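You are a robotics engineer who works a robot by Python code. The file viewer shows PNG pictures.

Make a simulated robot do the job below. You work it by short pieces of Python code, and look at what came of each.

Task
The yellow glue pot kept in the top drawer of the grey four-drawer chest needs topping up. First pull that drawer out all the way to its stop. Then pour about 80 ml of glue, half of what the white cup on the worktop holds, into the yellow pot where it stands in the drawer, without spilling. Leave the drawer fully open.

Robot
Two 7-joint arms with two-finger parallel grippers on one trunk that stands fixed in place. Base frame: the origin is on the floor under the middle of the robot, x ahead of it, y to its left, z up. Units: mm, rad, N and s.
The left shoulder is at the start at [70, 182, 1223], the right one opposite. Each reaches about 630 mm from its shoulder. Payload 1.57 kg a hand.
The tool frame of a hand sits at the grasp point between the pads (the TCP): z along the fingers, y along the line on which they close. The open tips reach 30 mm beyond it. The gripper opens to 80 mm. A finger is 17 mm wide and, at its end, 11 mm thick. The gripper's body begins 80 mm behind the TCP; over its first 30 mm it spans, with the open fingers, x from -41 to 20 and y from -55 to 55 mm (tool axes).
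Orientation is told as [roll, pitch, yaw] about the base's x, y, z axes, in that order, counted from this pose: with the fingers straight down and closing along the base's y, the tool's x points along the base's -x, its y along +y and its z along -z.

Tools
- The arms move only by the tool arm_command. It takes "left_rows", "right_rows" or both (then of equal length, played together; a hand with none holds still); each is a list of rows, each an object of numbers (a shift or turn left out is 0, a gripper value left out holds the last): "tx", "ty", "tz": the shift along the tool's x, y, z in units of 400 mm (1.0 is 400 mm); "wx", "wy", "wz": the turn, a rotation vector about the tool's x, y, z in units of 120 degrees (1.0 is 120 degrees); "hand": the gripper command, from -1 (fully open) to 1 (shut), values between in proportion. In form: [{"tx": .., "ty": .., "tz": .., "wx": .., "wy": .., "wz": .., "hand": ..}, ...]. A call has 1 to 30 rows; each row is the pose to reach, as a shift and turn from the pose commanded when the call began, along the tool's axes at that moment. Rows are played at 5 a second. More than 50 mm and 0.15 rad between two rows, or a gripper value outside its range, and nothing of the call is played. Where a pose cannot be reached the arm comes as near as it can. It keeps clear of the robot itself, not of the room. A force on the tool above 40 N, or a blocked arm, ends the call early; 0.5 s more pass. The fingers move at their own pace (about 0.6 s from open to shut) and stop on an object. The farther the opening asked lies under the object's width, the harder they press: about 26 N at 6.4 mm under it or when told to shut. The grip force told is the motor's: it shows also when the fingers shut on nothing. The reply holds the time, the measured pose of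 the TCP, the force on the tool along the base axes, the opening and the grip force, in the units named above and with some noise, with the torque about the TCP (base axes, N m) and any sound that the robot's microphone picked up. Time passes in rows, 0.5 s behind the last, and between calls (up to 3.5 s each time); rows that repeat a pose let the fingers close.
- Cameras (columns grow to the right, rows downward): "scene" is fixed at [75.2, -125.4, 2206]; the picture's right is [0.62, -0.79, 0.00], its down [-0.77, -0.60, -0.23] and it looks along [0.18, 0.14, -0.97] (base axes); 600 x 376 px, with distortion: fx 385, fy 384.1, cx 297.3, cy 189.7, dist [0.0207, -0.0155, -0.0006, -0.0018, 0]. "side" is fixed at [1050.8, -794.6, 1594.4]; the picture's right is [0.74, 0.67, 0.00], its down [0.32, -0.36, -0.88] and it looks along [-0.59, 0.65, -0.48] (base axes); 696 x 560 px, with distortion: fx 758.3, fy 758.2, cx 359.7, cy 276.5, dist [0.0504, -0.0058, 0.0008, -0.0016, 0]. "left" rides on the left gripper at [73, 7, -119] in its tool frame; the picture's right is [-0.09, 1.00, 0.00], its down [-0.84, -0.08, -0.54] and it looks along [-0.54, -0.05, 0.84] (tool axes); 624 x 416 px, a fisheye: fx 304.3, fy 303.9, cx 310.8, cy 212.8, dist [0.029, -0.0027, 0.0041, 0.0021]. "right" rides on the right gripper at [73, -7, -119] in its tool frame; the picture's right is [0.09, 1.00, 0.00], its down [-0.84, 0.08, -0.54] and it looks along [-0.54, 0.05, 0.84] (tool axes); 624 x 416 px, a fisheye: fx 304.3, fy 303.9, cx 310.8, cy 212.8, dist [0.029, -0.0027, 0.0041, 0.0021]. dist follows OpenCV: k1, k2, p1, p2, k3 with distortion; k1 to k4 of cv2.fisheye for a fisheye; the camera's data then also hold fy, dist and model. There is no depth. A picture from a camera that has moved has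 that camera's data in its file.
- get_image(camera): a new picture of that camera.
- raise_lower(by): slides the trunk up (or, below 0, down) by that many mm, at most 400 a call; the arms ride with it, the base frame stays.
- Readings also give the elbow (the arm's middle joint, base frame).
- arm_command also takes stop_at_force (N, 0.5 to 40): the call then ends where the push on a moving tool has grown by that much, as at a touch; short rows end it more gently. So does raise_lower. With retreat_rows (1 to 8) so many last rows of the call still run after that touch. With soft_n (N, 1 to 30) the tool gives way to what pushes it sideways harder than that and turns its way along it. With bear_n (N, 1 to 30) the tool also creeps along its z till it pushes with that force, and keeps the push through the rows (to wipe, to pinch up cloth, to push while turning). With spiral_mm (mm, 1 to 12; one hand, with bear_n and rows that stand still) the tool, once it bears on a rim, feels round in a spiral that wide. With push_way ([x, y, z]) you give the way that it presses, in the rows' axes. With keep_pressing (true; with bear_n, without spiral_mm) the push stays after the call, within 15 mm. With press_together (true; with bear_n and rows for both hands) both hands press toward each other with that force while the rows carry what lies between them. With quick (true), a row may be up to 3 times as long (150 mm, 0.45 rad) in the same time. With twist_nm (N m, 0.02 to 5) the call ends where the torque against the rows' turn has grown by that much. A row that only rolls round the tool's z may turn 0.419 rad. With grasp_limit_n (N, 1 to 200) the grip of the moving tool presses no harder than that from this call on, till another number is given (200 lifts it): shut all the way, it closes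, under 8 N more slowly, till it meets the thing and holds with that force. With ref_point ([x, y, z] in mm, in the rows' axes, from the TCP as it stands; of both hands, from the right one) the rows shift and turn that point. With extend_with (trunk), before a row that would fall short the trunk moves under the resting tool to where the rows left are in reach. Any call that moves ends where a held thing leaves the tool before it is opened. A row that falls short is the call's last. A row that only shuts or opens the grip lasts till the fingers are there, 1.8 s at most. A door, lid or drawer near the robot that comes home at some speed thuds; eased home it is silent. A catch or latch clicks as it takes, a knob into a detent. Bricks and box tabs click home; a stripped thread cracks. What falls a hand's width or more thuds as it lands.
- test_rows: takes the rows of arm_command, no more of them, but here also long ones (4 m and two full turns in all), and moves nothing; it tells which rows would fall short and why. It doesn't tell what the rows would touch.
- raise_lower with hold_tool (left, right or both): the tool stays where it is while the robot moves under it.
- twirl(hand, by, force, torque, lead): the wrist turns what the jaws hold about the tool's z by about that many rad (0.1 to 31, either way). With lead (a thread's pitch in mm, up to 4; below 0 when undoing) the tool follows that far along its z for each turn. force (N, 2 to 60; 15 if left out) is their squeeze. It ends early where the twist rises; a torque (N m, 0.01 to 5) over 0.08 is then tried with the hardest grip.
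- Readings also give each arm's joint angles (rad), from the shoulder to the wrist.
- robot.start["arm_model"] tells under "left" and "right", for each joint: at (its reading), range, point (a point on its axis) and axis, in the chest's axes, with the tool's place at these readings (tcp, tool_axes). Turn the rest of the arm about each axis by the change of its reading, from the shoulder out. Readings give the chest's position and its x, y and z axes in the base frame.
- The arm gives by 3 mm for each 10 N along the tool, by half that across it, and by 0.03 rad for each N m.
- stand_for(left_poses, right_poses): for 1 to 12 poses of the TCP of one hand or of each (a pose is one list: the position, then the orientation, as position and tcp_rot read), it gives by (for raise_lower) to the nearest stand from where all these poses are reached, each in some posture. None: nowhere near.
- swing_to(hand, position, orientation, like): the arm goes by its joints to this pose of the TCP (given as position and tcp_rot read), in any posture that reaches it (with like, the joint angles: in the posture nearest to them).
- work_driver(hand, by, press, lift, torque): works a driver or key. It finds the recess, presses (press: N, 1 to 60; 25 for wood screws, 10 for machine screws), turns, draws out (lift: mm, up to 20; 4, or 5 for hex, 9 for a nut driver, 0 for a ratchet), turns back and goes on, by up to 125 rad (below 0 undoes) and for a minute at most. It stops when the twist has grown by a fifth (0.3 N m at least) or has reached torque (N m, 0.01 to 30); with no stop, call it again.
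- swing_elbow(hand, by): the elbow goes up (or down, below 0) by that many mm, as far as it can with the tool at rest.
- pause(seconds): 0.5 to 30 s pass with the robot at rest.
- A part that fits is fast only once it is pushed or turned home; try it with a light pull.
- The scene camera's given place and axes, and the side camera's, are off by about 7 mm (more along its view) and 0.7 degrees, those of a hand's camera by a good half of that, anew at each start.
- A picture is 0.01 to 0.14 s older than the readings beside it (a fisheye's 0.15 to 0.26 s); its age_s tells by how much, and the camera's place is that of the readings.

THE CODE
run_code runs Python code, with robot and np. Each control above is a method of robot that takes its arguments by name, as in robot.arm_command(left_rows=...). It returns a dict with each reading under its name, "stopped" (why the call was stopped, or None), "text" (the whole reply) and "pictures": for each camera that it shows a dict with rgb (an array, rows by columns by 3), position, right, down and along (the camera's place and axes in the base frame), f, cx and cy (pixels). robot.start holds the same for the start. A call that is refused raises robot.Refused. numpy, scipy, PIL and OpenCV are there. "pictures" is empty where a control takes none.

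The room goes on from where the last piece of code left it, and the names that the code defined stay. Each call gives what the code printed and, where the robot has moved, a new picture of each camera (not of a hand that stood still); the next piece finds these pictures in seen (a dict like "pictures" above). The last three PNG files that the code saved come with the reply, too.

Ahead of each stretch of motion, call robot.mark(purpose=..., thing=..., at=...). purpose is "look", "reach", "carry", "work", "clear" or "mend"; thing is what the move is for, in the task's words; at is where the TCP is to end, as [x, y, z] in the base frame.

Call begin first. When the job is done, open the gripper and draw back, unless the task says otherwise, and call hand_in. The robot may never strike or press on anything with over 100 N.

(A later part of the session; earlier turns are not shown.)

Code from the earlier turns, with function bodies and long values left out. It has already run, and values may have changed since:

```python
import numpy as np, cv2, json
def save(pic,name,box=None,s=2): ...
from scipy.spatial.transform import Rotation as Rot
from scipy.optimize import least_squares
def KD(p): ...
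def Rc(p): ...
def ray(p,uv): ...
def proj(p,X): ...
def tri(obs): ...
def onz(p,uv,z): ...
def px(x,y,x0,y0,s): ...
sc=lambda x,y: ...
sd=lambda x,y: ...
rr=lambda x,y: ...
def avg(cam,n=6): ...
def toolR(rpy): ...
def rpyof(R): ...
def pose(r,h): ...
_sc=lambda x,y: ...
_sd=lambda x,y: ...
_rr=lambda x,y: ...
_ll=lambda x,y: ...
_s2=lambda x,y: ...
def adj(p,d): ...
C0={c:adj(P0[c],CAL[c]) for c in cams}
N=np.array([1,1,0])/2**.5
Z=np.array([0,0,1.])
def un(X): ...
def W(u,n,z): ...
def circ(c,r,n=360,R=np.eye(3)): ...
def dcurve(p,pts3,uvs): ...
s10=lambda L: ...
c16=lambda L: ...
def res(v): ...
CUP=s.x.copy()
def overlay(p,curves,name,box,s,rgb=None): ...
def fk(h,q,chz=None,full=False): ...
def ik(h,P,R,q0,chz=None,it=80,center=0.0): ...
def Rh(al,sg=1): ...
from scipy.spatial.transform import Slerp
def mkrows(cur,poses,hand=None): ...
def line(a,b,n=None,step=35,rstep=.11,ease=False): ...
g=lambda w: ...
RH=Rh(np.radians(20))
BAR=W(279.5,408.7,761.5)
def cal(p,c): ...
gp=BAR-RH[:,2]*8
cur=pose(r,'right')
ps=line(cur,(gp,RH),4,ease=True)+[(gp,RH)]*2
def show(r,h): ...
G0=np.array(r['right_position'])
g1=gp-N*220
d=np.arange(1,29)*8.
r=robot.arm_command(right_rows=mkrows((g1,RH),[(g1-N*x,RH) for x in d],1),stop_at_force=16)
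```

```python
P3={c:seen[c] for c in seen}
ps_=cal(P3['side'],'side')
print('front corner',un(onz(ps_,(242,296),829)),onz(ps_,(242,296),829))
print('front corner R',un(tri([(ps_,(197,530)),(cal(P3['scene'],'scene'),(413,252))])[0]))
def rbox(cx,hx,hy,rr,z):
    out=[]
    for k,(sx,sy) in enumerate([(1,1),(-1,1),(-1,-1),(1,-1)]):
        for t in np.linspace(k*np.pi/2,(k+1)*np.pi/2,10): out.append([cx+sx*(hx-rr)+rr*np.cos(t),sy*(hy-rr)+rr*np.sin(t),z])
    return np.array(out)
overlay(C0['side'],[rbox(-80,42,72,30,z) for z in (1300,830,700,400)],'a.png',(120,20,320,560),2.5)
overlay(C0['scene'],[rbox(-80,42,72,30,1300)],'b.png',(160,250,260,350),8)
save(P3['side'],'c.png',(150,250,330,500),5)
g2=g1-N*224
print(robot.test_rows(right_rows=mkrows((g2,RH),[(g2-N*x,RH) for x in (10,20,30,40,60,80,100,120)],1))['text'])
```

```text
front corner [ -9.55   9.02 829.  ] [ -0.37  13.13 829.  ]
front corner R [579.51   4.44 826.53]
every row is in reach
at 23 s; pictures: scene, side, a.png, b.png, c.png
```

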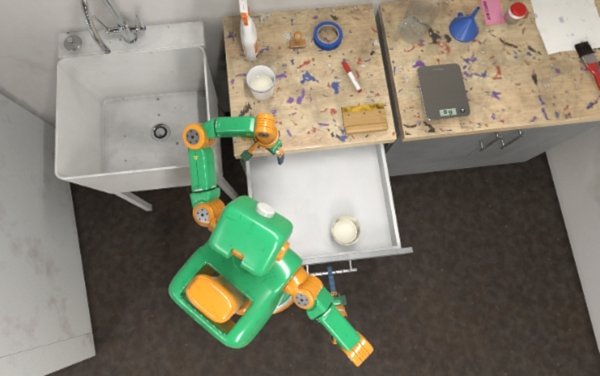

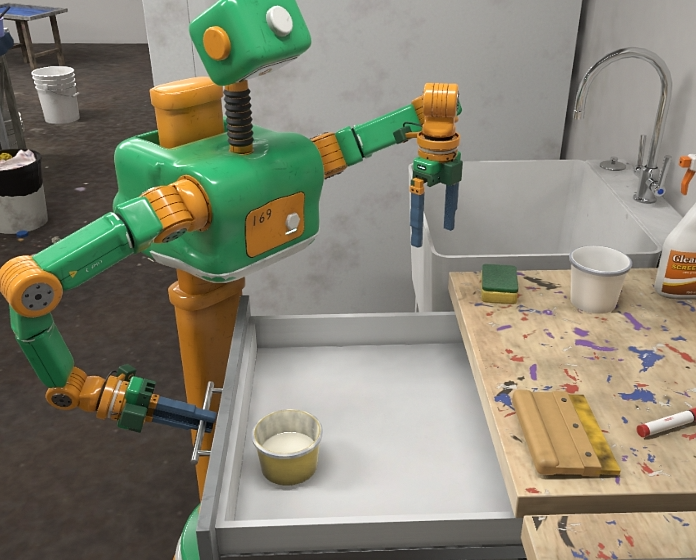

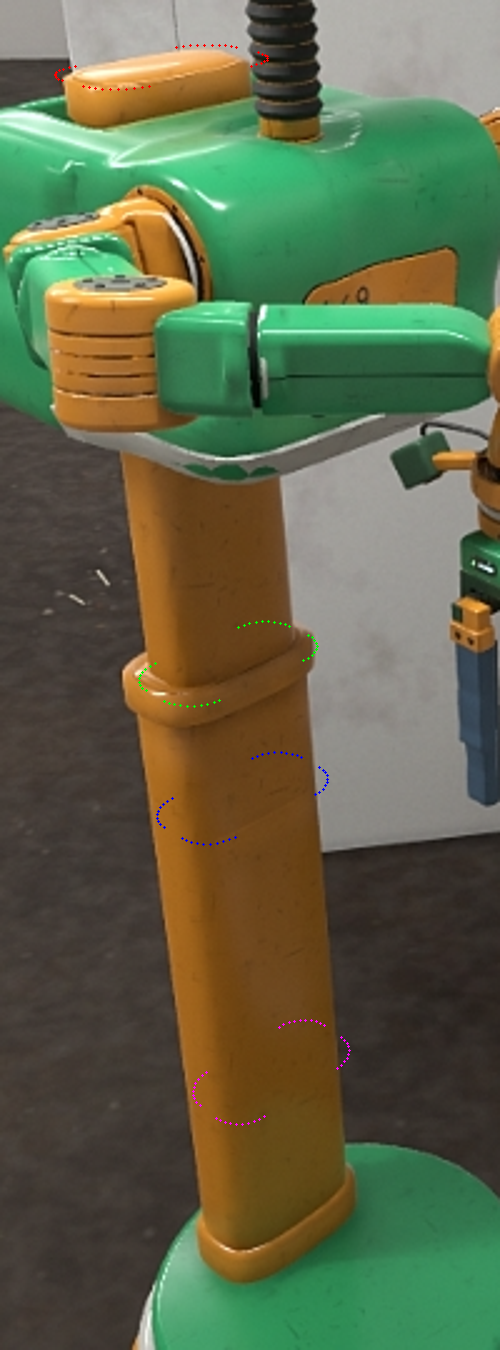

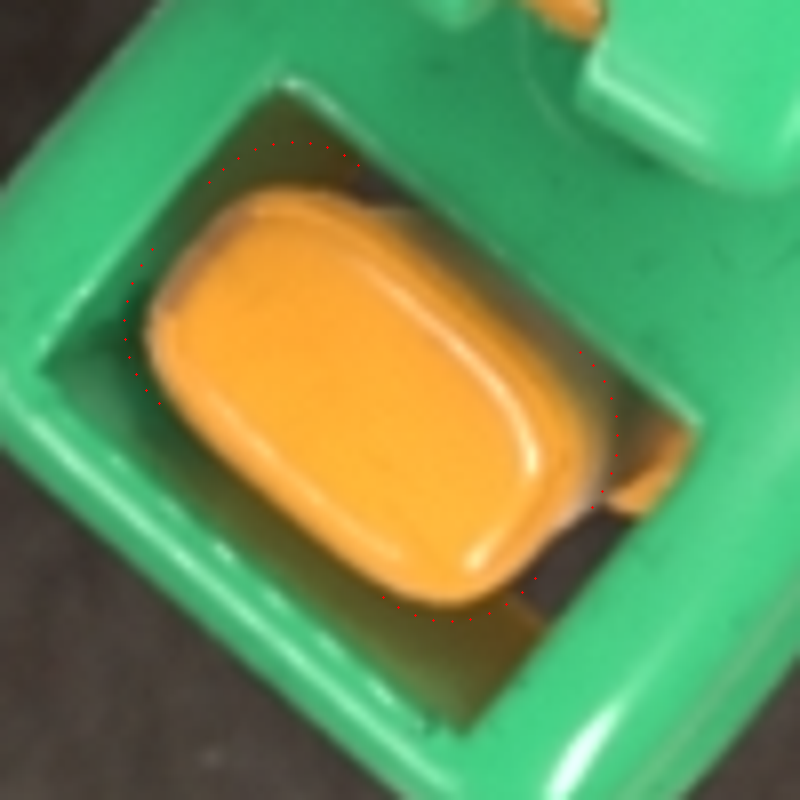

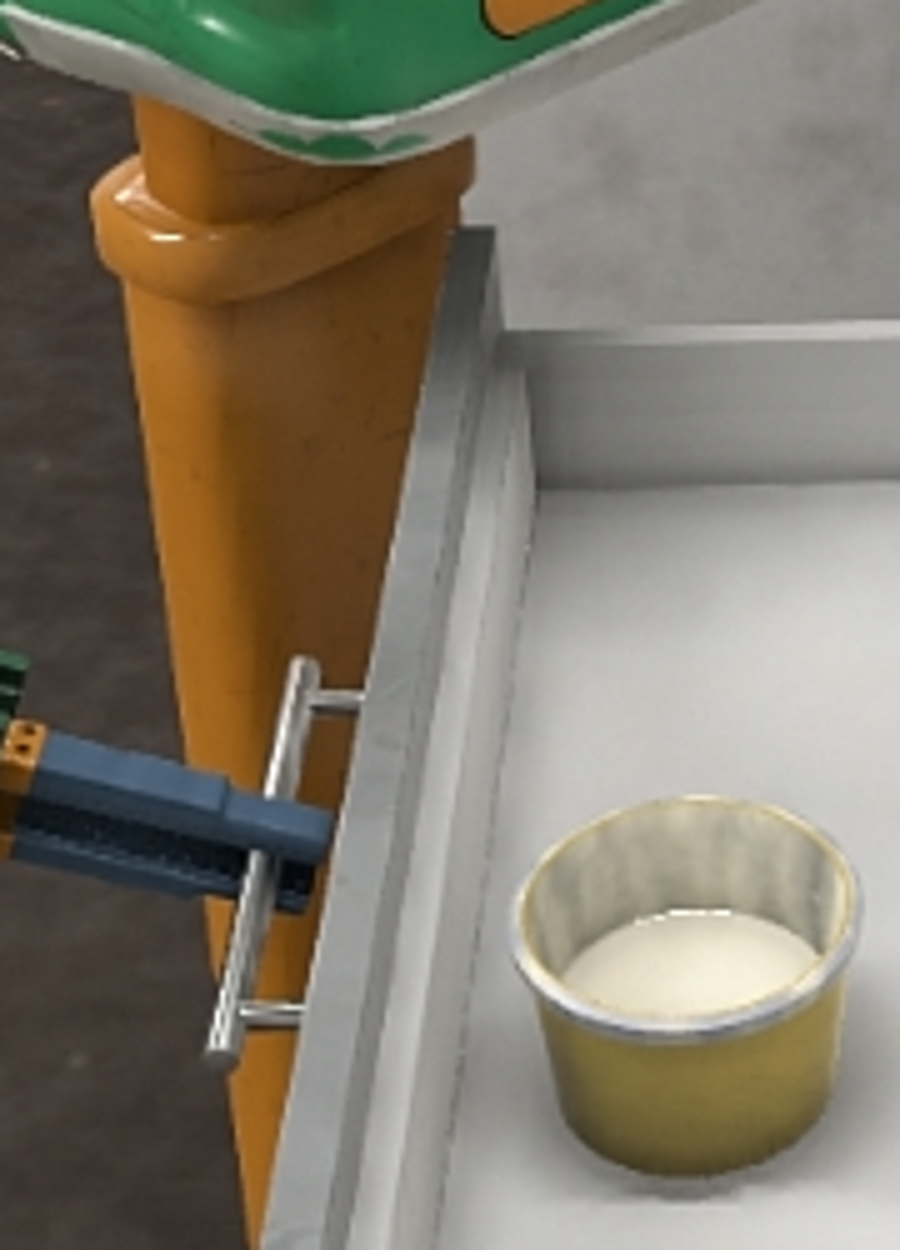

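```python
robot.mark(purpose='work',thing='top drawer',at=(g2-N*20).tolist())
d=np.arange(1,13)*3.
r=robot.arm_command(right_rows=mkrows((g2,RH),[(g2-N*x,RH) for x in d],1),stop_at_force=12)
show(r,'right'); print('travel',(G0-np.array(r['right_position']))@N)
```

```text
stopped stopped in row 5 (right hand): the force on the tool changed by as much as was asked; the commanded pose now lies on the row's line, as far along as the tool got
time_s: 24.0
right_position: [165.8, -230.6, 765.6]
right_tcp_rot: [1.224, -0.002, -0.793]
right_ft_force: [1.1, 3.7, -1.4]
right_moment: [0.13, -0.03, 0.09]
right_grip_width: 12.0
right_finger_force: 25.3
right_joint angles: [-0.813, 1.347, -0.812, 1.627, -2.433, -1.103, -1.772]
right_elbow: [33.9, -389.4, 1036.5]
right joints allow a turn about the tool's z of: [4.887, -1.396]
chest position: [3.1, 0.6, 1092.8]
stopped in row 5 (right hand): the force on the tool changed by as much as was asked; the commanded pose now lies on the row's line, as far along as the tool got
un [280.3  -45.82 765.6 ] F [-1.84  3.39 -1.4 ]
travel 446.18437892871145
at 24 s; pictures: scene, side
```

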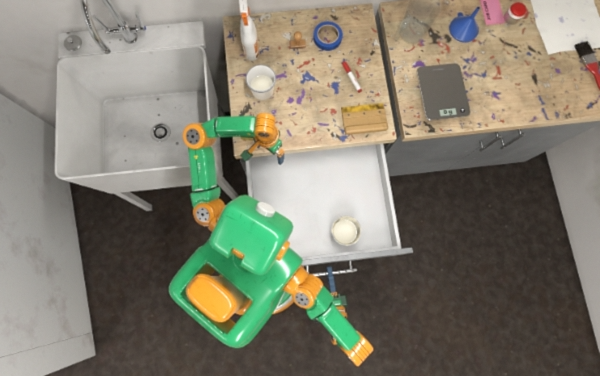

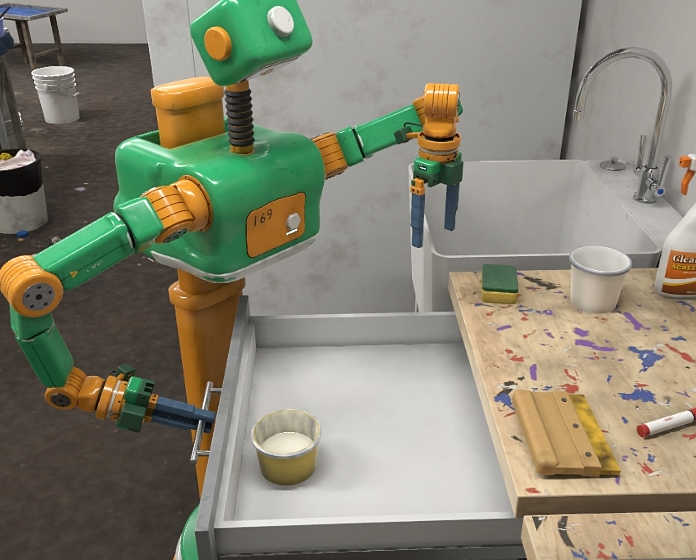

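```python
r4=r
A4={c:avg(c,8) for c in ('scene','side')}
C4={c:cal(A4[c],c) for c in A4}
save(A4['side'],'a.png',(236,395,336,495),10)
save(A4['scene'],'b.png',(315,200,375,260),16)
save(A4['scene'],'c.png',(230,50,290,110),16)
```

```text
at 24 s; pictures: a.png, b.png, c.png
```

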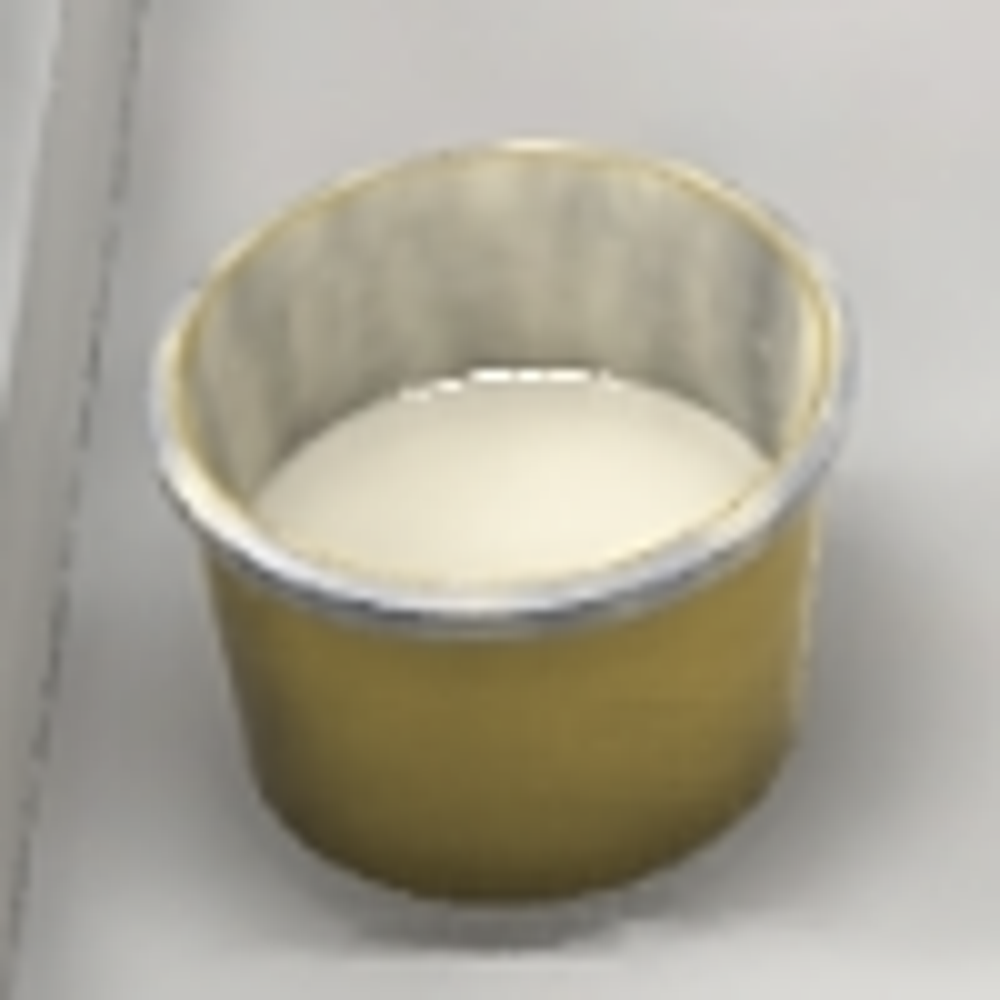

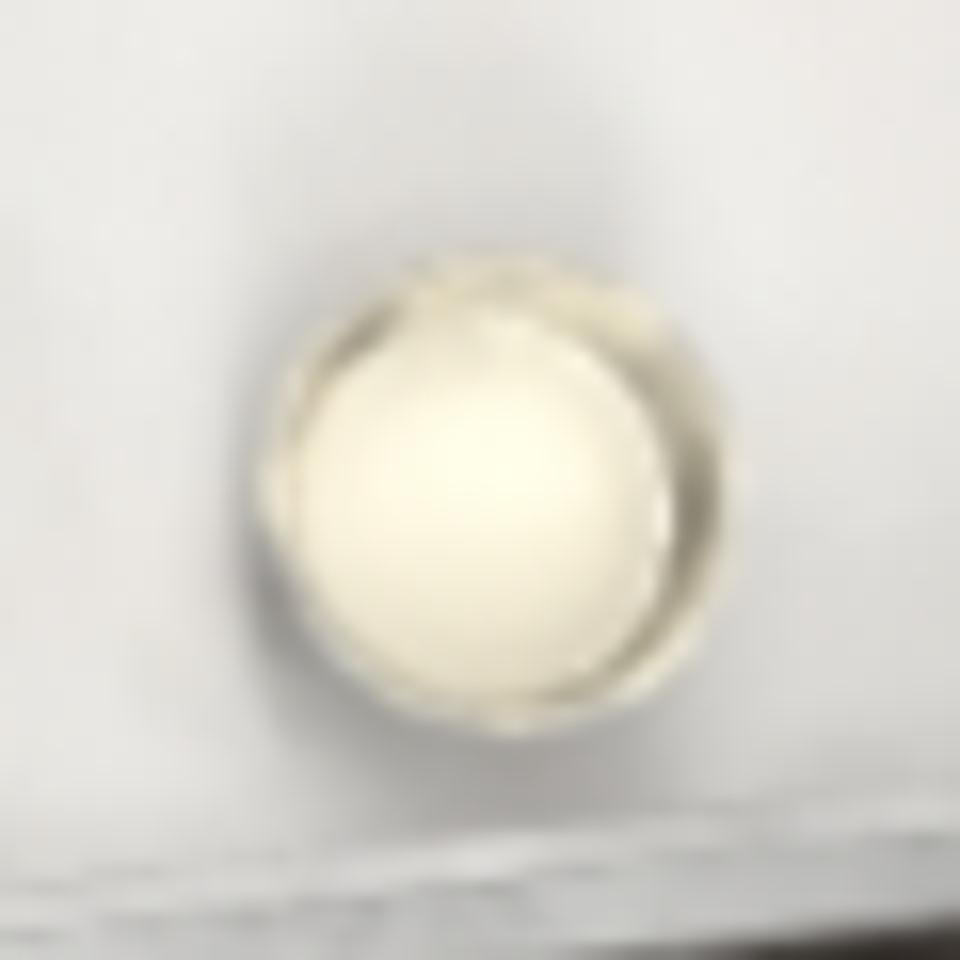

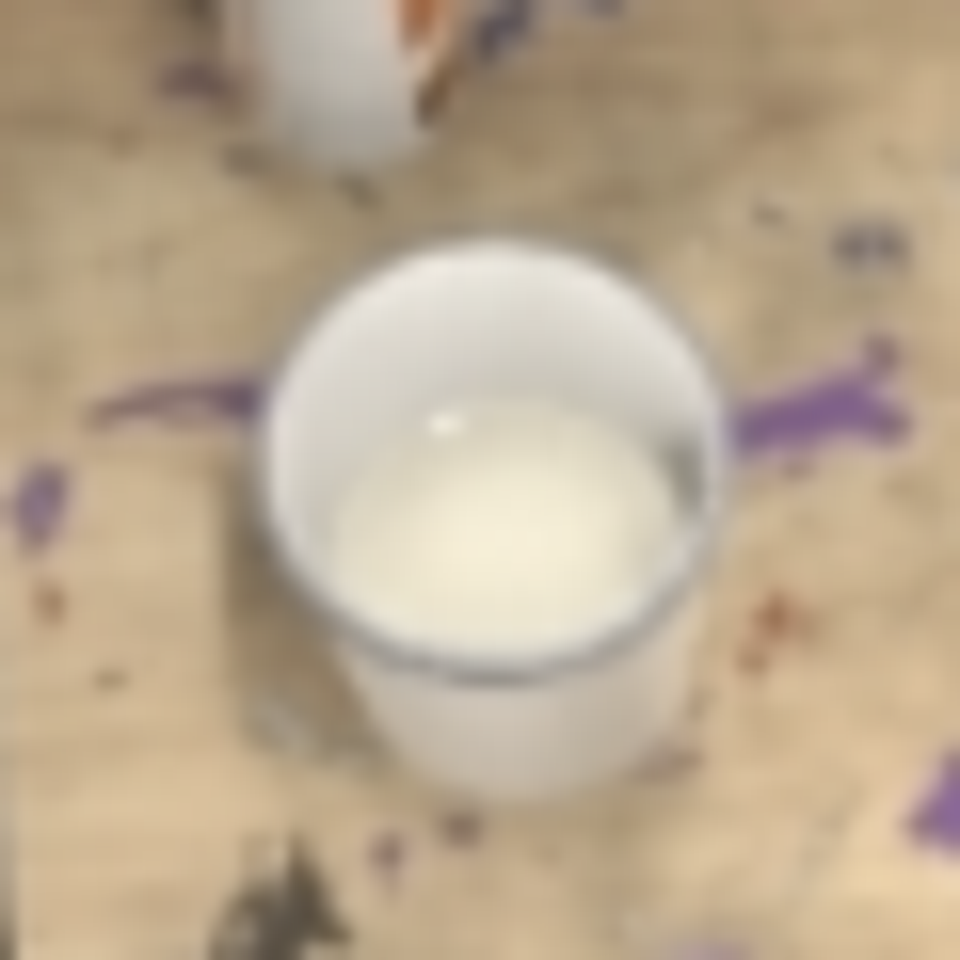

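```python
q10=lambda L:[px(x,y,236,395,10) for x,y in L]
q16=lambda L:[px(x,y,315,200,16) for x,y in L]
prim=q10([(178,400),(205,315),(300,218),(400,172),(530,153),(650,168),(750,222),(815,300),(828,360),(790,460),(680,545),(480,587),(300,545),(205,465)])
prim_sc=q16([(287,470),(310,375),(400,290),(500,268),(640,315),(720,500),(680,630),(520,710),(400,688),(320,600)])
pbot=q10([(262,795),(320,855),(400,890),(500,905),(620,890),(720,840),(790,755)])
plev=q10([(255,500),(300,447),(380,400),(480,368),(560,366),(650,380),(720,412),(770,455)])
def res(v):
    c=v[:3]
    return np.r_[dcurve(C4['side'],circ(c,v[3]),prim),dcurve(C4['scene'],circ(c,v[3]),prim_sc),dcurve(C4['side'],circ([v[0],v[1],v[4]],v[5]),pbot)]
s=least_squares(res,[335,-177,790,50,715,43],diff_step=1e-4);POT=s.x.copy();print(POT,un(POT[:3]),np.round(s.fun,1))
rpot=lambda z:POT[3]-1+(POT[5]-1-POT[3])*(POT[2]-z)/(POT[2]-POT[4])
def potlevel(pts,cam):
    s=least_squares(lambda v:dcurve(cam,circ([POT[0],POT[1],v[0]],rpot(v[0])),pts),[740],diff_step=1e-4);return s.x[0],np.round(s.fun,1)
LV0,e=potlevel(plev,C4['side']);print(LV0,rpot(LV0),e)
s=least_squares(lambda v:dcurve(C4['side'],circ([POT[0],POT[1],v[0]],v[1]),plev),[740,45],diff_step=1e-4);print(s.x,np.round(s.fun,1))
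overlay(C4['side'],[circ(POT[:3],POT[3],90),circ([POT[0],POT[1],POT[4]],POT[5],90),circ([POT[0],POT[1],LV0],rpot(LV0),90)],'a.png',(236,395,336,495),10)
def vol(th,rt=48.3,rb=37.5,H=87,head=0):
    d=(np.arange(400)+.5)/400*H; rr=rt+(rb-rt)*d/H
    x0=rt-d/np.tan(th)-head/np.sin(th); c=np.clip(x0/rr,-1,1)
    return np.sum(rr**2*(np.arccos(c)-c*np.sqrt(1-c*c)))*H/400/1000
for t in range(44,76,2): print(t,round(vol(np.radians(t)),1),end=' | ')
```

```text
[ 330.61 -175.33  796.81   50.7   726.48   45.11] [357.76 109.8  796.81] [ 0.4 -0.3 -0.   0.3  0.3  0.3 -0.5 -0.5 -0.2  0.2  0.3  0.1 -0.3 -0.2 -0.2  0.2  0.3  0.2  0.4 -0.2  0.1 -0.   0.4 -0.2  0.1 -0.  -0.2 -0.1  0.2
  0.2 -0.1]
756.8471944549983 45.95649733497455 [-0.2 -0.  -0.1  0.3  0.   0.1 -0.  -0.1]
[757.6   45.29] [-0.1  0.  -0.2  0.2 -0.   0.1  0.   0.1]
44 217.4 | 46 200.1 | 48 182.7 | 50 165.7 | 52 149.3 | 54 133.7 | 56 118.9 | 58 104.9 | 60 91.7 | 62 79.3 | 64 67.7 | 66 56.8 | 68 46.8 | 70 37.5 | 72 29.0 | 74 21.4 |
at 24 s; pictures: a.png
```

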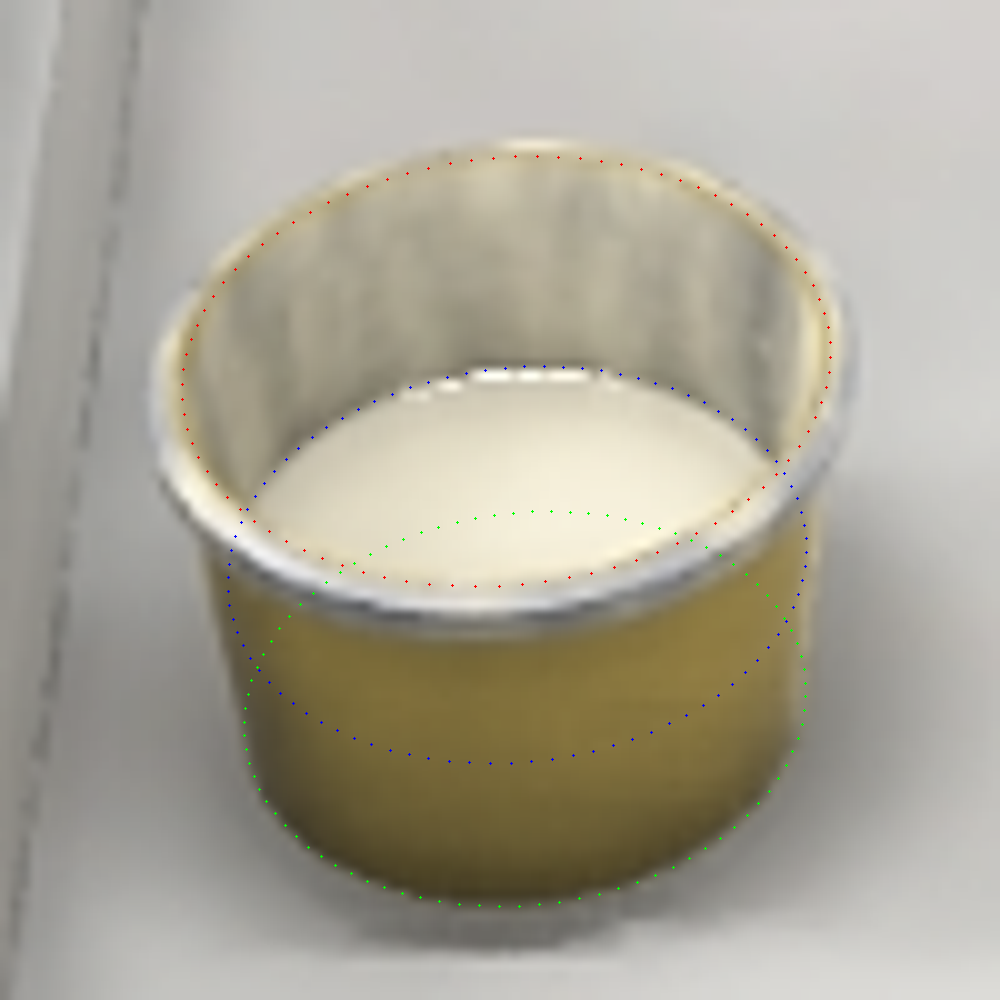

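```python
rad=np.radians
az=lambda a:np.array([np.cos(rad(a)),np.sin(rad(a)),0])
CC=np.array([CUP[0],CUP[1],959.5]); FL=rad(6.3)
def grasp(phi,beta,depth=8,cam=1):
    er=az(phi); t=az(phi+90)
    nrm=er*np.cos(FL)-Z*np.sin(FL); dn=-Z*np.cos(FL)-er*np.sin(FL)
    z=dn*np.cos(rad(beta))+t*np.sin(rad(beta)); x=cam*(t*np.cos(rad(beta))-dn*np.sin(rad(beta))); y=np.cross(z,x)
    # middle of the inserted finger length sits on the azimuth phi
    Lin=30+depth
    mid=CC+er*49.3+dn*(Lin/2*np.cos(rad(beta)))
    return mid+z*(Lin/2-30),np.array([x,y,z]).T
def cuppose(lipaz,pd,th,lip):
    R=Rot.from_rotvec(np.cross(Z,az(pd))*rad(th)).as_matrix()@Rot.from_rotvec(Z*rad(pd-lipaz)).as_matrix()
    return lip-R@(az(lipaz)*49.3),R
def toolat(G,cp): return cp[0]+cp[1]@(G[0]-CC),cp[1]@G[1]
def chestd(X,chz):
    lo=np.array([-170,-125,chz-120]);hi=np.array([150,125,chz+70]);return np.linalg.norm(np.maximum(0,np.maximum(lo-X,X-hi)))
qL=np.array(r4['left_joint angles']); chz=1093
import itertools
for phi,beta in [(-90,38),(-110,35),(-125,35)]:
    G=grasp(phi,beta); w=G[0]-210*G[1][:,2]
    q0=qL.copy();q0[6]+=np.pi
    qg,e,er,m=ik('left',G[0],G[1],q0,chz,center=.1)
    print('GRASP',phi,beta,'wrist',w,round(np.linalg.norm(w-[70,182,chz])),np.round(qg,2),round(e),round(m,2))
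    for dl,pd in itertools.product((0,30,60,90),(80,100,120,135)):
        lipaz=phi+180+dl; lip=np.array([POT[0],POT[1],835])-az(pd)*10
        out=[];q=qg
        for th in (25,50,65):
            T=toolat(G,cuppose(lipaz,pd,th,lip+Z*max(0,50-th)*1.5)); w=T[0]-210*T[1][:,2]
            q,e,er,m=ik('left',T[0],T[1],q,chz,center=.1,it=50)
            pts=fk('left',q,chz,True)[2]
            cd=min(chestd(pts[3]+(pts[5]-pts[3])*t,chz) for t in np.linspace(0,1,6))
            out.append(f"d{np.linalg.norm(w-[70,182,chz]):.0f} e{e:.0f} m{m:.2f} c{cd:.0f}")
        print('  ',dl,pd,np.round(w),' | '.join(out))
```

```text
GRASP -90 38 wrist [ 409.32  329.15 1117.72] 371 [ 1.61  0.99 -1.51  1.22 -1.84  1.04  0.25] 0 0.97
   0 80 [ 211.  -69. 1007.] d400 e166 m0.00 c111 | d333 e0 m0.02 c53 | d300 e25 m0.00 c60
   0 100 [ 182. -116. 1007.] d450 e248 m0.00 c111 | d371 e100 m0.00 c92 | d330 e29 m0.00 c47
   0 120 [ 171. -170. 1007.] d497 e317 m0.00 c111 | d418 e196 m0.00 c100 | d376 e131 m0.00 c88
   0 135 [ 175. -212. 1007.] d527 e369 m0.00 c112 | d455 e259 m0.00 c102 | d417 e203 m0.00 c99
   30 80 [202. -34. 937.] d336 e32 m0.00 c54 | d304 e64 m0.00 c39 | d297 e0 m0.10 c53
   30 100 [161. -86. 937.] d383 e140 m0.00 c100 | d339 e96 m0.00 c58 | d324 e127 m0.00 c48
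   30 120 [ 141. -150.  937.] d435 e236 m0.00 c103 | d390 e174 m0.00 c88 | d373 e185 m0.00 c76
   30 135 [ 141. -200.  937.] d474 e299 m0.00 c105 | d433 e244 m0.00 c91 | d418 e240 m0.00 c90
   60 80 [232.  -7. 870.] d305 e0 m0.14 c72 | d317 e0 m0.40 c82 | d335 e0 m0.52 c92
   60 100 [181. -51. 870.] d329 e0 m0.00 c41 | d328 e203 m0.00 c68 | d341 e212 m0.00 c59
   60 120 [ 147. -110.  870.] d371 e108 m0.00 c81 | d365 e191 m0.00 c79 | d375 e240 m0.00 c78
   60 135 [ 137. -159.  870.] d409 e186 m0.00 c95 | d404 e225 m0.00 c86 | d413 e263 m0.00 c82
   90 80 [294.   4. 823.] d325 e0 m0.42 c134 | d364 e0 m0.40 c119 | d394 e0 m0.33 c93
   90 100 [235. -19. 823.] d313 e0 m0.14 c91 | d345 e0 m0.44 c87 | d375 e0 m0.37 c82
   90 120 [188. -61. 823.] d325 e17 m0.00 c54 | d353 e205 m0.00 c73 | d382 e234 m0.00 c67
   90 135 [ 163. -102.  823.] d349 e56 m0.00 c65 | d375 e219 m0.00 c84 | d403 e254 m0.00 c70
GRASP -110 35 wrist [ 403.19  375.88 1123.97] 387 [ 1.59  1.02 -1.43  1.05 -1.53  1.1  -0.39] 0 0.91
   0 80 [ 221.  -65. 1010.] d402 e161 m0.00 c112 | d334 e0 m0.04 c63 | d301 e15 m0.00 c71
   0 100 [ 190. -109. 1010.] d449 e239 m0.00 c112 | d368 e85 m0.00 c94 | d326 e7 m0.00 c43
   0 120 [ 176. -161. 1010.] d493 e305 m0.00 c112 | d412 e179 m0.00 c102 | d368 e109 m0.00 c83
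   0 135 [ 178. -202. 1010.] d522 e361 m0.00 c112 | d446 e241 m0.00 c104 | d407 e183 m0.00 c100
   30 80 [210. -32. 945.] d341 e34 m0.00 c62 | d305 e41 m0.00 c52 | d296 e0 m0.10 c54
   30 100 [168. -82. 945.] d385 e138 m0.00 c105 | d335 e74 m0.00 c57 | d318 e112 m0.00 c45
   30 120 [ 146. -143.  945.] d435 e230 m0.00 c106 | d384 e156 m0.00 c86 | d365 e167 m0.00 c73
   30 135 [ 144. -192.  945.] d471 e289 m0.00 c107 | d425 e227 m0.00 c93 | d409 e223 m0.00 c91
   60 80 [237.  -6. 880.] d309 e0 m0.23 c75 | d314 e0 m0.40 c79 | d329 e0 m0.54 c91
   60 100 [185. -48. 880.] d332 e0 m0.00 c46 | d324 e184 m0.00 c69 | d334 e208 m0.00 c56
   60 120 [ 150. -106.  880.] d373 e106 m0.00 c86 | d360 e172 m0.00 c78 | d367 e232 m0.00 c77
   60 135 [ 138. -155.  880.] d410 e182 m0.00 c96 | d398 e209 m0.00 c87 | d404 e250 m0.00 c82
   90 80 [294.   6. 834.] d324 e0 m0.43 c127 | d357 e0 m0.41 c123 | d385 e0 m0.36 c101
   90 100 [234. -18. 834.] d314 e0 m0.18 c92 | d338 e0 m0.41 c86 | d366 e0 m0.41 c86
   90 120 [186. -60. 834.] d328 e5 m0.00 c57 | d347 e200 m0.00 c75 | d373 e226 m0.00 c68
   90 135 [ 161. -102.  834.] d352 e47 m0.00 c65 | d370 e210 m0.00 c85 | d395 e245 m0.00 c74
GRASP -125 35 wrist [ 402.85  413.37 1123.97] 407 [ 1.59  0.97 -1.4   0.77 -1.31  1.22 -0.9 ] 0 0.74
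   0 80 [ 221.  -65. 1010.] d402 e161 m0.00 c112 | d334 e0 m0.04 c63 | d301 e15 m0.00 c71
   0 100 [ 190. -109. 1010.] d449 e239 m0.00 c112 | d368 e85 m0.00 c94 | d326 e7 m0.00 c43
   0 120 [ 176. -161. 1010.] d493 e306 m0.00 c112 | d412 e179 m0.00 c102 | d368 e109 m0.00 c83
   0 135 [ 178. -202. 1010.] d522 e353 m0.00 c112 | d446 e241 m0.00 c104 | d407 e183 m0.00 c100
   30 80 [210. -32. 945.] d341 e34 m0.00 c62 | d305 e41 m0.00 c52 | d296 e0 m0.10 c54
   30 100 [168. -82. 945.] d385 e138 m0.00 c105 | d335 e74 m0.00 c57 | d318 e112 m0.00 c45
   30 120 [ 146. -143.  945.] d435 e230 m0.00 c106 | d384 e156 m0.00 c86 | d365 e167 m0.00 c73
   30 135 [ 144. -192.  945.] d471 e289 m0.00 c107 | d425 e227 m0.00 c93 | d409 e223 m0.00 c91
   60 80 [237.  -6. 880.] d309 e0 m0.23 c75 | d314 e0 m0.40 c79 | d329 e0 m0.54 c91
   60 100 [185. -48. 880.] d332 e0 m0.01 c46 | d324 e183 m0.00 c69 | d334 e208 m0.00 c56
   60 120 [ 150. -106.  880.] d373 e105 m0.00 c86 | d360 e172 m0.00 c78 | d367 e232 m0.00 c77
   60 135 [ 138. -155.  880.] d410 e182 m0.00 c96 | d398 e209 m0.00 c87 | d404 e250 m0.00 c82
   90 80 [294.   6. 834.] d324 e0 m0.43 c125 | d357 e0 m0.46 c90 | d385 e0 m0.33 c81
   90 100 [234. -18. 834.] d314 e0 m0.19 c92 | d338 e0 m0.41 c86 | d366 e0 m0.41 c86
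   90 120 [186. -60. 834.] d328 e6 m0.00 c57 | d347 e200 m0.00 c75 | d373 e226 m0.00 c68
   90 135 [ 161. -102.  834.] d352 e47 m0.00 c65 | d370 e210 m0.00 c85 | d395 e245 m0.00 c74
at 24 s; pictures: none, as the robot has not moved
```

```python
def grasp(phi,beta,depth=8,cam=1,side=-1,shift=0):
    er=az(phi); t=az(phi+90*side)
    nrm=er*np.cos(FL)-Z*np.sin(FL); dn=-Z*np.cos(FL)-er*np.sin(FL)
    z=dn*np.cos(rad(beta))+t*np.sin(rad(beta)); x=cam*(t*np.cos(rad(beta))-dn*np.sin(rad(beta))); y=np.cross(z,x)
    Lin=30+depth
    mid=CC+er*48.5+dn*(Lin/2*np.cos(rad(beta)))+t*shift
    return mid+z*(Lin/2-30),np.array([x,y,z]).T
cupsurf=np.vstack([circ([0,0,-d],50-10*d/90,48) for d in np.linspace(0,90,19)]+[circ([0,0,-3],54,48)])
def gaps(cp):
    X=cp[0]+cupsurf@cp[1].T
    dpot=np.hypot(np.hypot(X[:,0]-POT[0],X[:,1]-POT[1])-52,X[:,2]-795).min()-3
    n=X@N; dfr=min(np.hypot(np.maximum(0,n-22),np.maximum(0,X[:,2]-829)).min(),np.hypot(np.maximum(0,n-38),np.maximum(0,X[:,2]-805)).min())
    return dpot,dfr,X[:,2].min()-726
for phi,beta in [(95,38),(110,32),(110,38),(125,30),(125,35),(140,28)]:
    G=grasp(phi,beta); w=G[0]-210*G[1][:,2]
    q0=qL.copy();q0[6]+=np.pi
    qg,e,er,m=ik('left',G[0],G[1],q0,chz,center=.1)
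    print('GRASP',phi,beta,'wrist',w,round(np.linalg.norm(w-[70,182,chz])),np.round(qg,2),round(e),round(m,2))
phi,beta=125,35;G=grasp(phi,beta)
for dl,pd in itertools.product((0,15,30),(110,120,135,150,165)):
    lipaz=phi+180-dl; lip=np.array([POT[0],POT[1],835])-az(pd)*10
    out=[];q=qg
    for th in (35,50,65):
        cp=cuppose(lipaz,pd,th,lip+Z*max(0,50-th)*1.5);T=toolat(G,cp); w=T[0]-210*T[1][:,2]
        q,e,er,m=ik('left',T[0],T[1],q,chz,center=.1,it=50)
        pts=fk('left',q,chz,True)[2]
        cd=min(chestd(pts[3]+(pts[5]-pts[3])*t,chz) for t in np.linspace(0,1,6))
        out.append(f"d{np.linalg.norm(w-[70,182,chz]):.0f} e{e:.0f} m{m:.2f} c{cd:.0f} g{np.round(gaps(cp)).astype(int)}")
    print('  ',dl,pd,np.round(w),' | '.join(out),np.round(q,1))
```

```text
GRASP 95 38 wrist [ 404.09  449.78 1117.72] 429 [ 1.6   0.86 -1.42  0.39 -1.36  1.08 -0.43] 8 0.36
GRASP 110 32 wrist [ 412.32  419.1  1129.77] 418 [ 1.65  0.85 -1.47  0.52 -1.58  1.13  0.03] 0 0.48
GRASP 110 38 wrist [ 394.96  411.37 1117.72] 399 [ 1.6   1.04 -1.47  0.9  -1.68  1.    0.25] 0 0.86
GRASP 125 30 wrist [ 416.04  387.99 1133.38] 405 [ 1.68  0.92 -1.55  0.8  -1.76  1.18  0.54] 0 0.77
GRASP 125 35 wrist [ 403.31  377.82 1123.97] 388 [ 1.66  1.03 -1.56  1.03 -1.87  1.12  0.71] 0 0.89
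GRASP 140 28 wrist [ 426.55  360.2  1136.78] 401 [ 1.72  0.87 -1.63  0.86 -1.84  1.28  0.92] 0 0.73
   0 110 [ 419.  -47. 1010.] d503 e138 m0.00 c122 g[ 6  0 63] | d462 e89 m0.00 c117 g[ 7  0 58] | d426 e39 m0.00 c108 g[21  8 79] [ 1.4 -0.4 -1.9  0.2 -0.2  1.2  3. ]
   0 120 [ 395.  -34. 1010.] d484 e146 m0.00 c113 g[ 6  9 63] | d439 e59 m0.00 c112 g[ 7  8 58] | d399 e2 m0.00 c119 g[21 21 79] [ 1.7 -0.4 -2.6  0.9  0.9  0.8  3. ]
   0 135 [ 357.  -22. 1010.] d453 e89 m0.00 c113 g[ 6 32 63] | d405 e193 m0.00 c103 g[ 7 33 58] | d362 e165 m0.00 c109 g[21 41 79] [ 1.8 -0.4 -1.1  0.  -0.9  1.9  2.4]
   0 150 [ 316.  -21. 1010.] d420 e12 m0.00 c112 g[ 6 56 63] | d372 e0 m0.32 c135 g[ 7 54 58] | d329 e0 m0.46 c129 g[21 55 79] [ 1.1  0.1 -1.4  1.6 -2.4  0.6 -0.8]
   0 165 [ 276.  -30. 1010.] d387 e0 m0.23 c132 g[ 6 73 63] | d344 e0 m0.38 c139 g[ 7 61 58] | d307 e1 m0.00 c120 g[21 61 79] [ 1.1  0.1 -1.5  1.7 -2.9  0.9 -0.3]
   15 110 [426. -29. 978.] d487 e125 m0.00 c113 g[ 6  0 63] | d455 e85 m0.00 c110 g[ 7  0 58] | d430 e40 m0.00 c103 g[21  8 79] [ 1.3 -0.4 -1.9  0.1 -0.1  1.2  3. ]
   15 120 [399. -15. 978.] d464 e120 m0.00 c113 g[ 6  9 63] | d429 e55 m0.00 c108 g[ 7  8 58] | d400 e86 m0.00 c104 g[21 21 79] [ 1.2 -0.4 -1.5  0.  -0.4  1.7  3. ]
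   15 135 [355.  -2. 978.] d428 e73 m0.00 c116 g[ 6 32 63] | d390 e0 m0.13 c127 g[ 7 33 58] | d359 e0 m0.42 c144 g[21 41 79] [ 1.5  0.  -2.   1.3 -2.1 -0.2 -0.5]
   15 150 [310.  -2. 978.] d392 e0 m0.01 c114 g[ 6 56 63] | d354 e0 m0.42 c142 g[ 7 54 58] | d323 e0 m0.34 c103 g[21 55 79] [ 0.8  0.1 -1.2  1.6 -2.5  0.5 -0.9]
   15 165 [265. -13. 978.] d358 e0 m0.36 c140 g[ 6 73 63] | d325 e0 m0.15 c129 g[ 7 61 58] | d299 e23 m0.00 c67 g[21 61 79] [ 0.4 -0.1 -0.9  1.8 -2.9  0.8 -0.9]
   30 110 [424. -13. 944.] d467 e86 m0.00 c118 g[ 6  0 63] | d445 e42 m0.00 c111 g[ 7  0 58] | d431 e5 m0.00 c104 g[21  8 79] [ 1.3 -0.4 -2.3  0.3  0.5  1.1  3. ]
   30 120 [394.   1. 944.] d441 e93 m0.00 c110 g[ 6  9 63] | d417 e549 m0.00 c0 g[ 7  8 58] | d400 e601 m0.00 c44 g[21 21 79] [-0.6 -0.4 -1.1  0.  -1.3 -1.8  3. ]
   30 135 [347.  11. 944.] d403 e0 m0.05 c121 g[ 6 32 63] | d376 e0 m0.30 c137 g[ 7 33 58] | d358 e0 m0.51 c142 g[21 41 79] [ 1.3  0.1 -1.9  1.3 -2.  -0.2 -0.7]
   30 150 [298.   9. 944.] d366 e0 m0.24 c132 g[ 6 56 63] | d340 e0 m0.38 c115 g[ 7 54 58] | d322 e0 m0.38 c83 g[21 55 79] [ 0.5  0.  -0.9  1.6 -2.5  0.5 -1.1]
   30 165 [251.  -6. 944.] d334 e0 m0.34 c143 g[ 6 73 63] | d313 e23 m0.00 c86 g[ 7 61 58] | d300 e1 m0.00 c60 g[21 61 79] [-0.  -0.4 -0.6  1.8 -2.9  0.6 -1.4]
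at 24 s; pictures: none, as the robot has not moved
```

```python
cur=pose(r4,'right')
d=[0,0,8,25,48,68,80]
ps=[(cur[0]-cur[1][:,2]*x,cur[1]) for x in d]
rows=mkrows(cur,ps,[g(30),g(36),g(42),g(55),g(70),-1,-1])
t=robot.test_rows(right_rows=rows)['text'];print(t)
if t.startswith('every'):
    robot.mark(purpose='clear',thing='top drawer handle',at=ps[-1][0].tolist())
    r=robot.arm_command(right_rows=rows);print(r['text'])
```

```text
every row is in reach
time_s: 26.6
left_position: [335.8, 175.4, 1041.3]
left_tcp_rot: [0.0, 0.002, 0.0]
left_ft_force: [0.7, 0.0, 0.1]
left_moment: [-0.05, -0.01, 0.03]
left_grip_width: 79.9
left_finger_force: 0.1
left_joint angles: [2.089, 0.803, -1.539, 1.716, -1.138, 1.908, -2.147]
left_elbow: [215.3, 325.3, 1174.7]
right_position: [111.2, -284.3, 794.6]
right_tcp_rot: [1.217, 0.004, -0.789]
right_ft_force: [0.5, -0.1, -0.9]
right_moment: [-0.02, 0.02, 0.04]
right_grip_width: 80.0
right_finger_force: 0.0
right_joint angles: [-0.86, 1.454, -1.068, 1.447, -2.356, -1.497, -1.803]
right_elbow: [42.4, -395.6, 1054.1]
right joints allow a turn about the tool's z of: [4.712, -1.222]
trunk travel left (down, up): [-730.0, 210.0]
chest position: [0.2, -0.5, 1091.7]
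chest axes: [[1.0, 0.0, -0.0009], [0.0, 1.0, 0.0009], [0.0009, -0.0009, 1.0]]
at 27 s; pictures: scene, right, side
```

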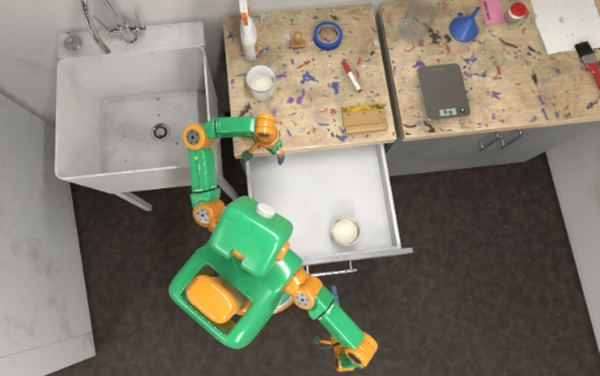

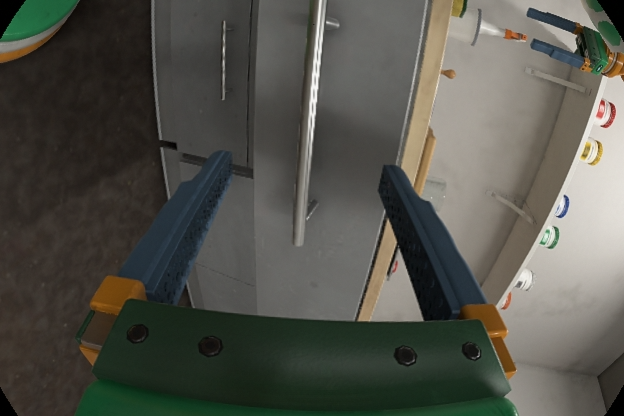

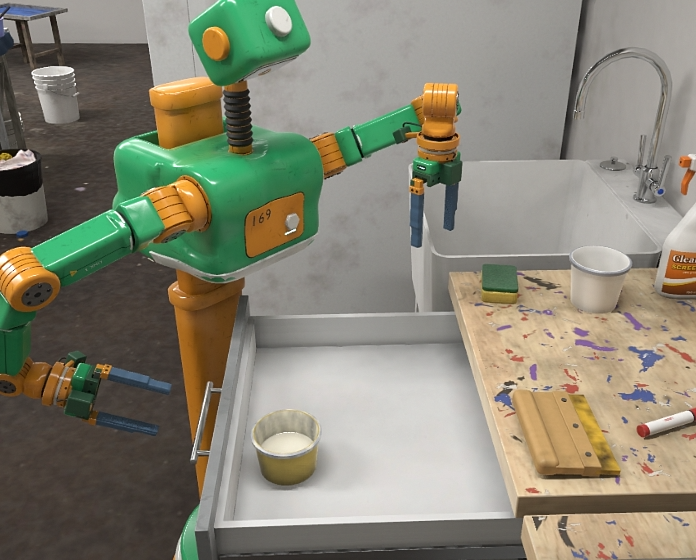

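```python
r5=r
FL=rad(4.0)
PHI,BETA=117,36
G=grasp(PHI,BETA,depth=11,shift=1.5); G=(G[0]-az(PHI)*1.5,G[1])
PRE=(G[0]-G[1][:,2]*70,G[1])
def approach(cur,n=26):
    yaw=rad(PHI-90+180); Rt=Rot.from_rotvec(-Z*yaw).as_matrix()@PRE[1]
    sl=Slerp([0,1],Rot.from_matrix([cur[1],Rt]));out=[]
    for t in np.arange(1,n+1)/n:
        s=.5*t+.5*(.5-.5*np.cos(np.pi*t))
        c=PRE[0]-PRE[1][:,2]*70
        p=(1-s)**2*cur[0]+2*s*(1-s)*c+s*s*PRE[0]
        out.append((p,Rot.from_rotvec(Z*yaw*t).as_matrix()@sl(t).as_matrix()))
    return out
cur=pose(r5,'left');ap=approach(cur)
print(G[0],PRE[0],G[0]-210*G[1][:,2])
print(robot.test_rows(left_rows=mkrows(cur,ap+[G]))['text'])
from scipy.interpolate import PchipInterpolator
def carry(ts,dl,pd,lipend,thend=40):
    lipaz=PHI+180-dl; l0=CC+az(lipaz)*49.3
    cend=cuppose(lipaz,pd,thend,lipend)[0]
    k=[0,.1,.4,.7,1]
    Cs=PchipInterpolator(k,np.array([CC,CC+[-8,-12,45],[480,185,1005],[400,-30,975],cend]))
    Y=PchipInterpolator(k,[lipaz,lipaz-2,lipaz-55,pd+25,pd]);TH=PchipInterpolator(k,[0,0,0,8,thend])
    return [(Cs(t),cuppose(lipaz,float(Y(t)),float(TH(t)),l0)[1]) for t in ts]
for dl,pd in [(0,155),(10,150),(10,157),(20,147)]:
    lip=np.array([POT[0],POT[1],840])-az(pd)*10
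    cps=carry(np.linspace(.1,1,10),dl,pd,lip+Z*20)+[cuppose(PHI+180-dl,pd,th,lip-Z*dz) for th,dz in((50,0),(56,5),(62,10),(70,12),(78,12))]
    ps=ap[2::3]+[PRE,G]+[toolat(G,c) for c in cps]
    print(dl,pd,len(ps),robot.test_rows(left_rows=mkrows(cur,ps))['text'])
    print([round(np.linalg.norm(p-210*R[:,2]-[70,182,1092])) for p,R in ps])
```

```text
[520.69 435.39 950.62] [ 482.23  420.23 1007.12] [ 405.33  389.91 1120.1 ]
left hand would fall short: row 11, 12, 13, 14, 15, 16, 17, 18, 19, 20, 23 (row 11: joint 6 at its end (1 is at the shoulder); short by 13.0 mm and 0.105 rad; another posture of the arm reaches the last pose; with extend_with the robot looks for a place from which the rows are in reach)
0 155 25 left hand would fall short: row 4, 5, 6, 7, 8, 13 (row 4: joint 3, 6 at its end (1 is at the shoulder); short by 26.0 mm and 0.209 rad; another posture of the arm reaches the last pose; with extend_with the robot looks for a place from which the rows are in reach)
[339, 374, 411, 439, 452, 443, 416, 382, 364, 396, 391, 372, 356, 352, 355, 364, 378, 389, 391, 388, 360, 344, 331, 315, 303]
10 150 25 left hand would fall short: row 4, 5, 6, 7, 8, 13 (row 4: joint 3, 6 at its end (1 is at the shoulder); short by 26.0 mm and 0.209 rad; another posture of the arm reaches the last pose; with extend_with the robot looks for a place from which the rows are in reach)
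[339, 374, 411, 439, 452, 443, 416, 382, 364, 396, 391, 372, 356, 352, 351, 355, 366, 375, 379, 382, 358, 345, 335, 323, 315]
10 157 25 left hand would fall short: row 4, 5, 6, 7, 8, 13 (row 4: joint 3, 6 at its end (1 is at the shoulder); short by 26.0 mm and 0.209 rad; another posture of the arm reaches the last pose; with extend_with the robot looks for a place from which the rows are in reach)
[339, 374, 411, 439, 452, 443, 416, 382, 364, 396, 391, 372, 357, 352, 346, 342, 349, 359, 362, 367, 344, 332, 322, 311, 305]
20 147 25 left hand would fall short: row 4, 5, 6, 7, 8, 13 (row 4: joint 3, 6 at its end (1 is at the shoulder); short by 26.0 mm and 0.209 rad; another posture of the arm reaches the last pose; with extend_with the robot looks for a place from which the rows are in reach)
[339, 374, 411, 439, 452, 443, 416, 382, 364, 396, 391, 372, 357, 352, 346, 342, 349, 357, 363, 373, 355, 345, 338, 331, 328]
at 27 s; pictures: scene, side
```

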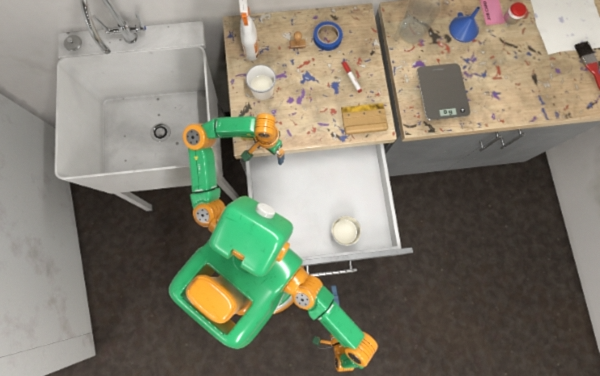

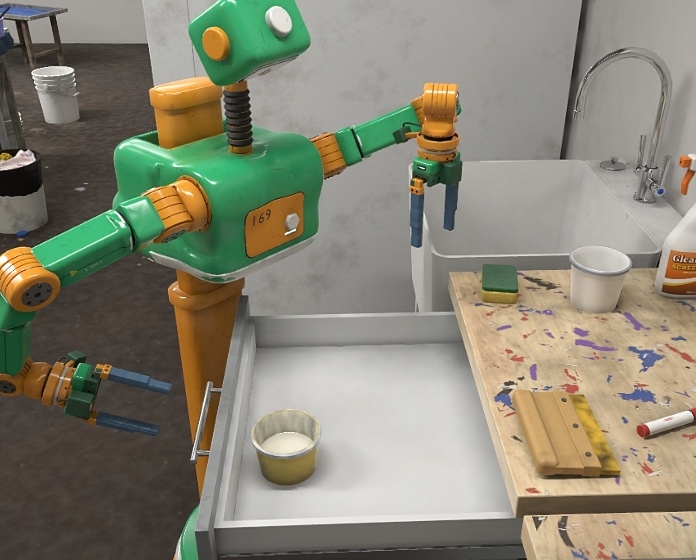

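```python
def approach(cur,n=26):
    yaw=rad(PHI-90+180); Rt=PRE[1]@Rot.from_rotvec([0,0,yaw]).as_matrix()
    sl=Slerp([0,1],Rot.from_matrix([cur[1],Rt]));out=[]
    for t in np.arange(1,n+1)/n:
        s=.5*t+.5*(.5-.5*np.cos(np.pi*t))
        c=PRE[0]-PRE[1][:,2]*55
        p=(1-s)**2*cur[0]+2*s*(1-s)*c+s*s*PRE[0]
        p=.5*p+.5*(cur[0]+(PRE[0]-cur[0])*s)
        out.append((p,sl(t).as_matrix()@Rot.from_rotvec([0,0,-yaw*t]).as_matrix()))
    return out
ap=approach(cur)
def steps(cur,ps):
    a=[cur]+ps
    return round(max(np.linalg.norm(a[i+1][0]-a[i][0]) for i in range(len(ps))),1),round(max(Rot.from_matrix(a[i][1].T@a[i+1][1]).magnitude() for i in range(len(ps))),3)
print(steps(cur,ap),robot.test_rows(left_rows=mkrows(cur,ap+[G]))['text'])
for dl,pd in [(0,155),(10,150),(10,157),(20,147)]:
    lip=np.array([POT[0],POT[1],840])-az(pd)*10
    cps=carry(np.linspace(.1,1,10),dl,pd,lip+Z*20)+[cuppose(PHI+180-dl,pd,th,lip-Z*dz) for th,dz in((50,0),(56,5),(62,10),(70,12),(78,12))]
    ps=ap[2::3]+[PRE,G]+[toolat(G,c) for c in cps]
    print(dl,pd,len(ps),robot.test_rows(left_rows=mkrows(cur,ps))['text'])
print([round(np.linalg.norm(p-210*R[:,2]-[70,182,1092])) for p,R in ps])
```

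```text
(np.float64(15.2), 0.142) left hand would fall short: row 23 (row 23: the arm is stretched; short by 6.0 mm and 4.782 rad; another posture of the arm reaches the last pose; with extend_with the robot looks for a place from which the rows are in reach)
0 155 25 left hand would fall short: row 8, 13 (row 8: the arm is stretched; short by 16.0 mm and 4.503 rad; another posture of the arm reaches the last pose; with extend_with the robot looks for a place from which the rows are in reach)
10 150 25 left hand would fall short: row 8, 13 (row 8: the arm is stretched; short by 16.0 mm and 4.503 rad; another posture of the arm reaches the last pose; with extend_with the robot looks for a place from which the rows are in reach)
10 157 25 left hand would fall short: row 8, 13 (row 8: the arm is stretched; short by 16.0 mm and 4.503 rad; another posture of the arm reaches the last pose; with extend_with the robot looks for a place from which the rows are in reach)
20 147 25 left hand would fall short: row 8, 13 (row 8: the arm is stretched; short by 16.0 mm and 4.503 rad; another posture of the arm reaches the last pose; with extend_with the robot looks for a place from which the rows are in reach)
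[309, 314, 324, 338, 351, 361, 367, 367, 364, 396, 391, 372, 357, 352, 346, 342, 349, 357, 363, 373, 355, 345, 338, 331, 328]
at 27 s; pictures: scene, side
```

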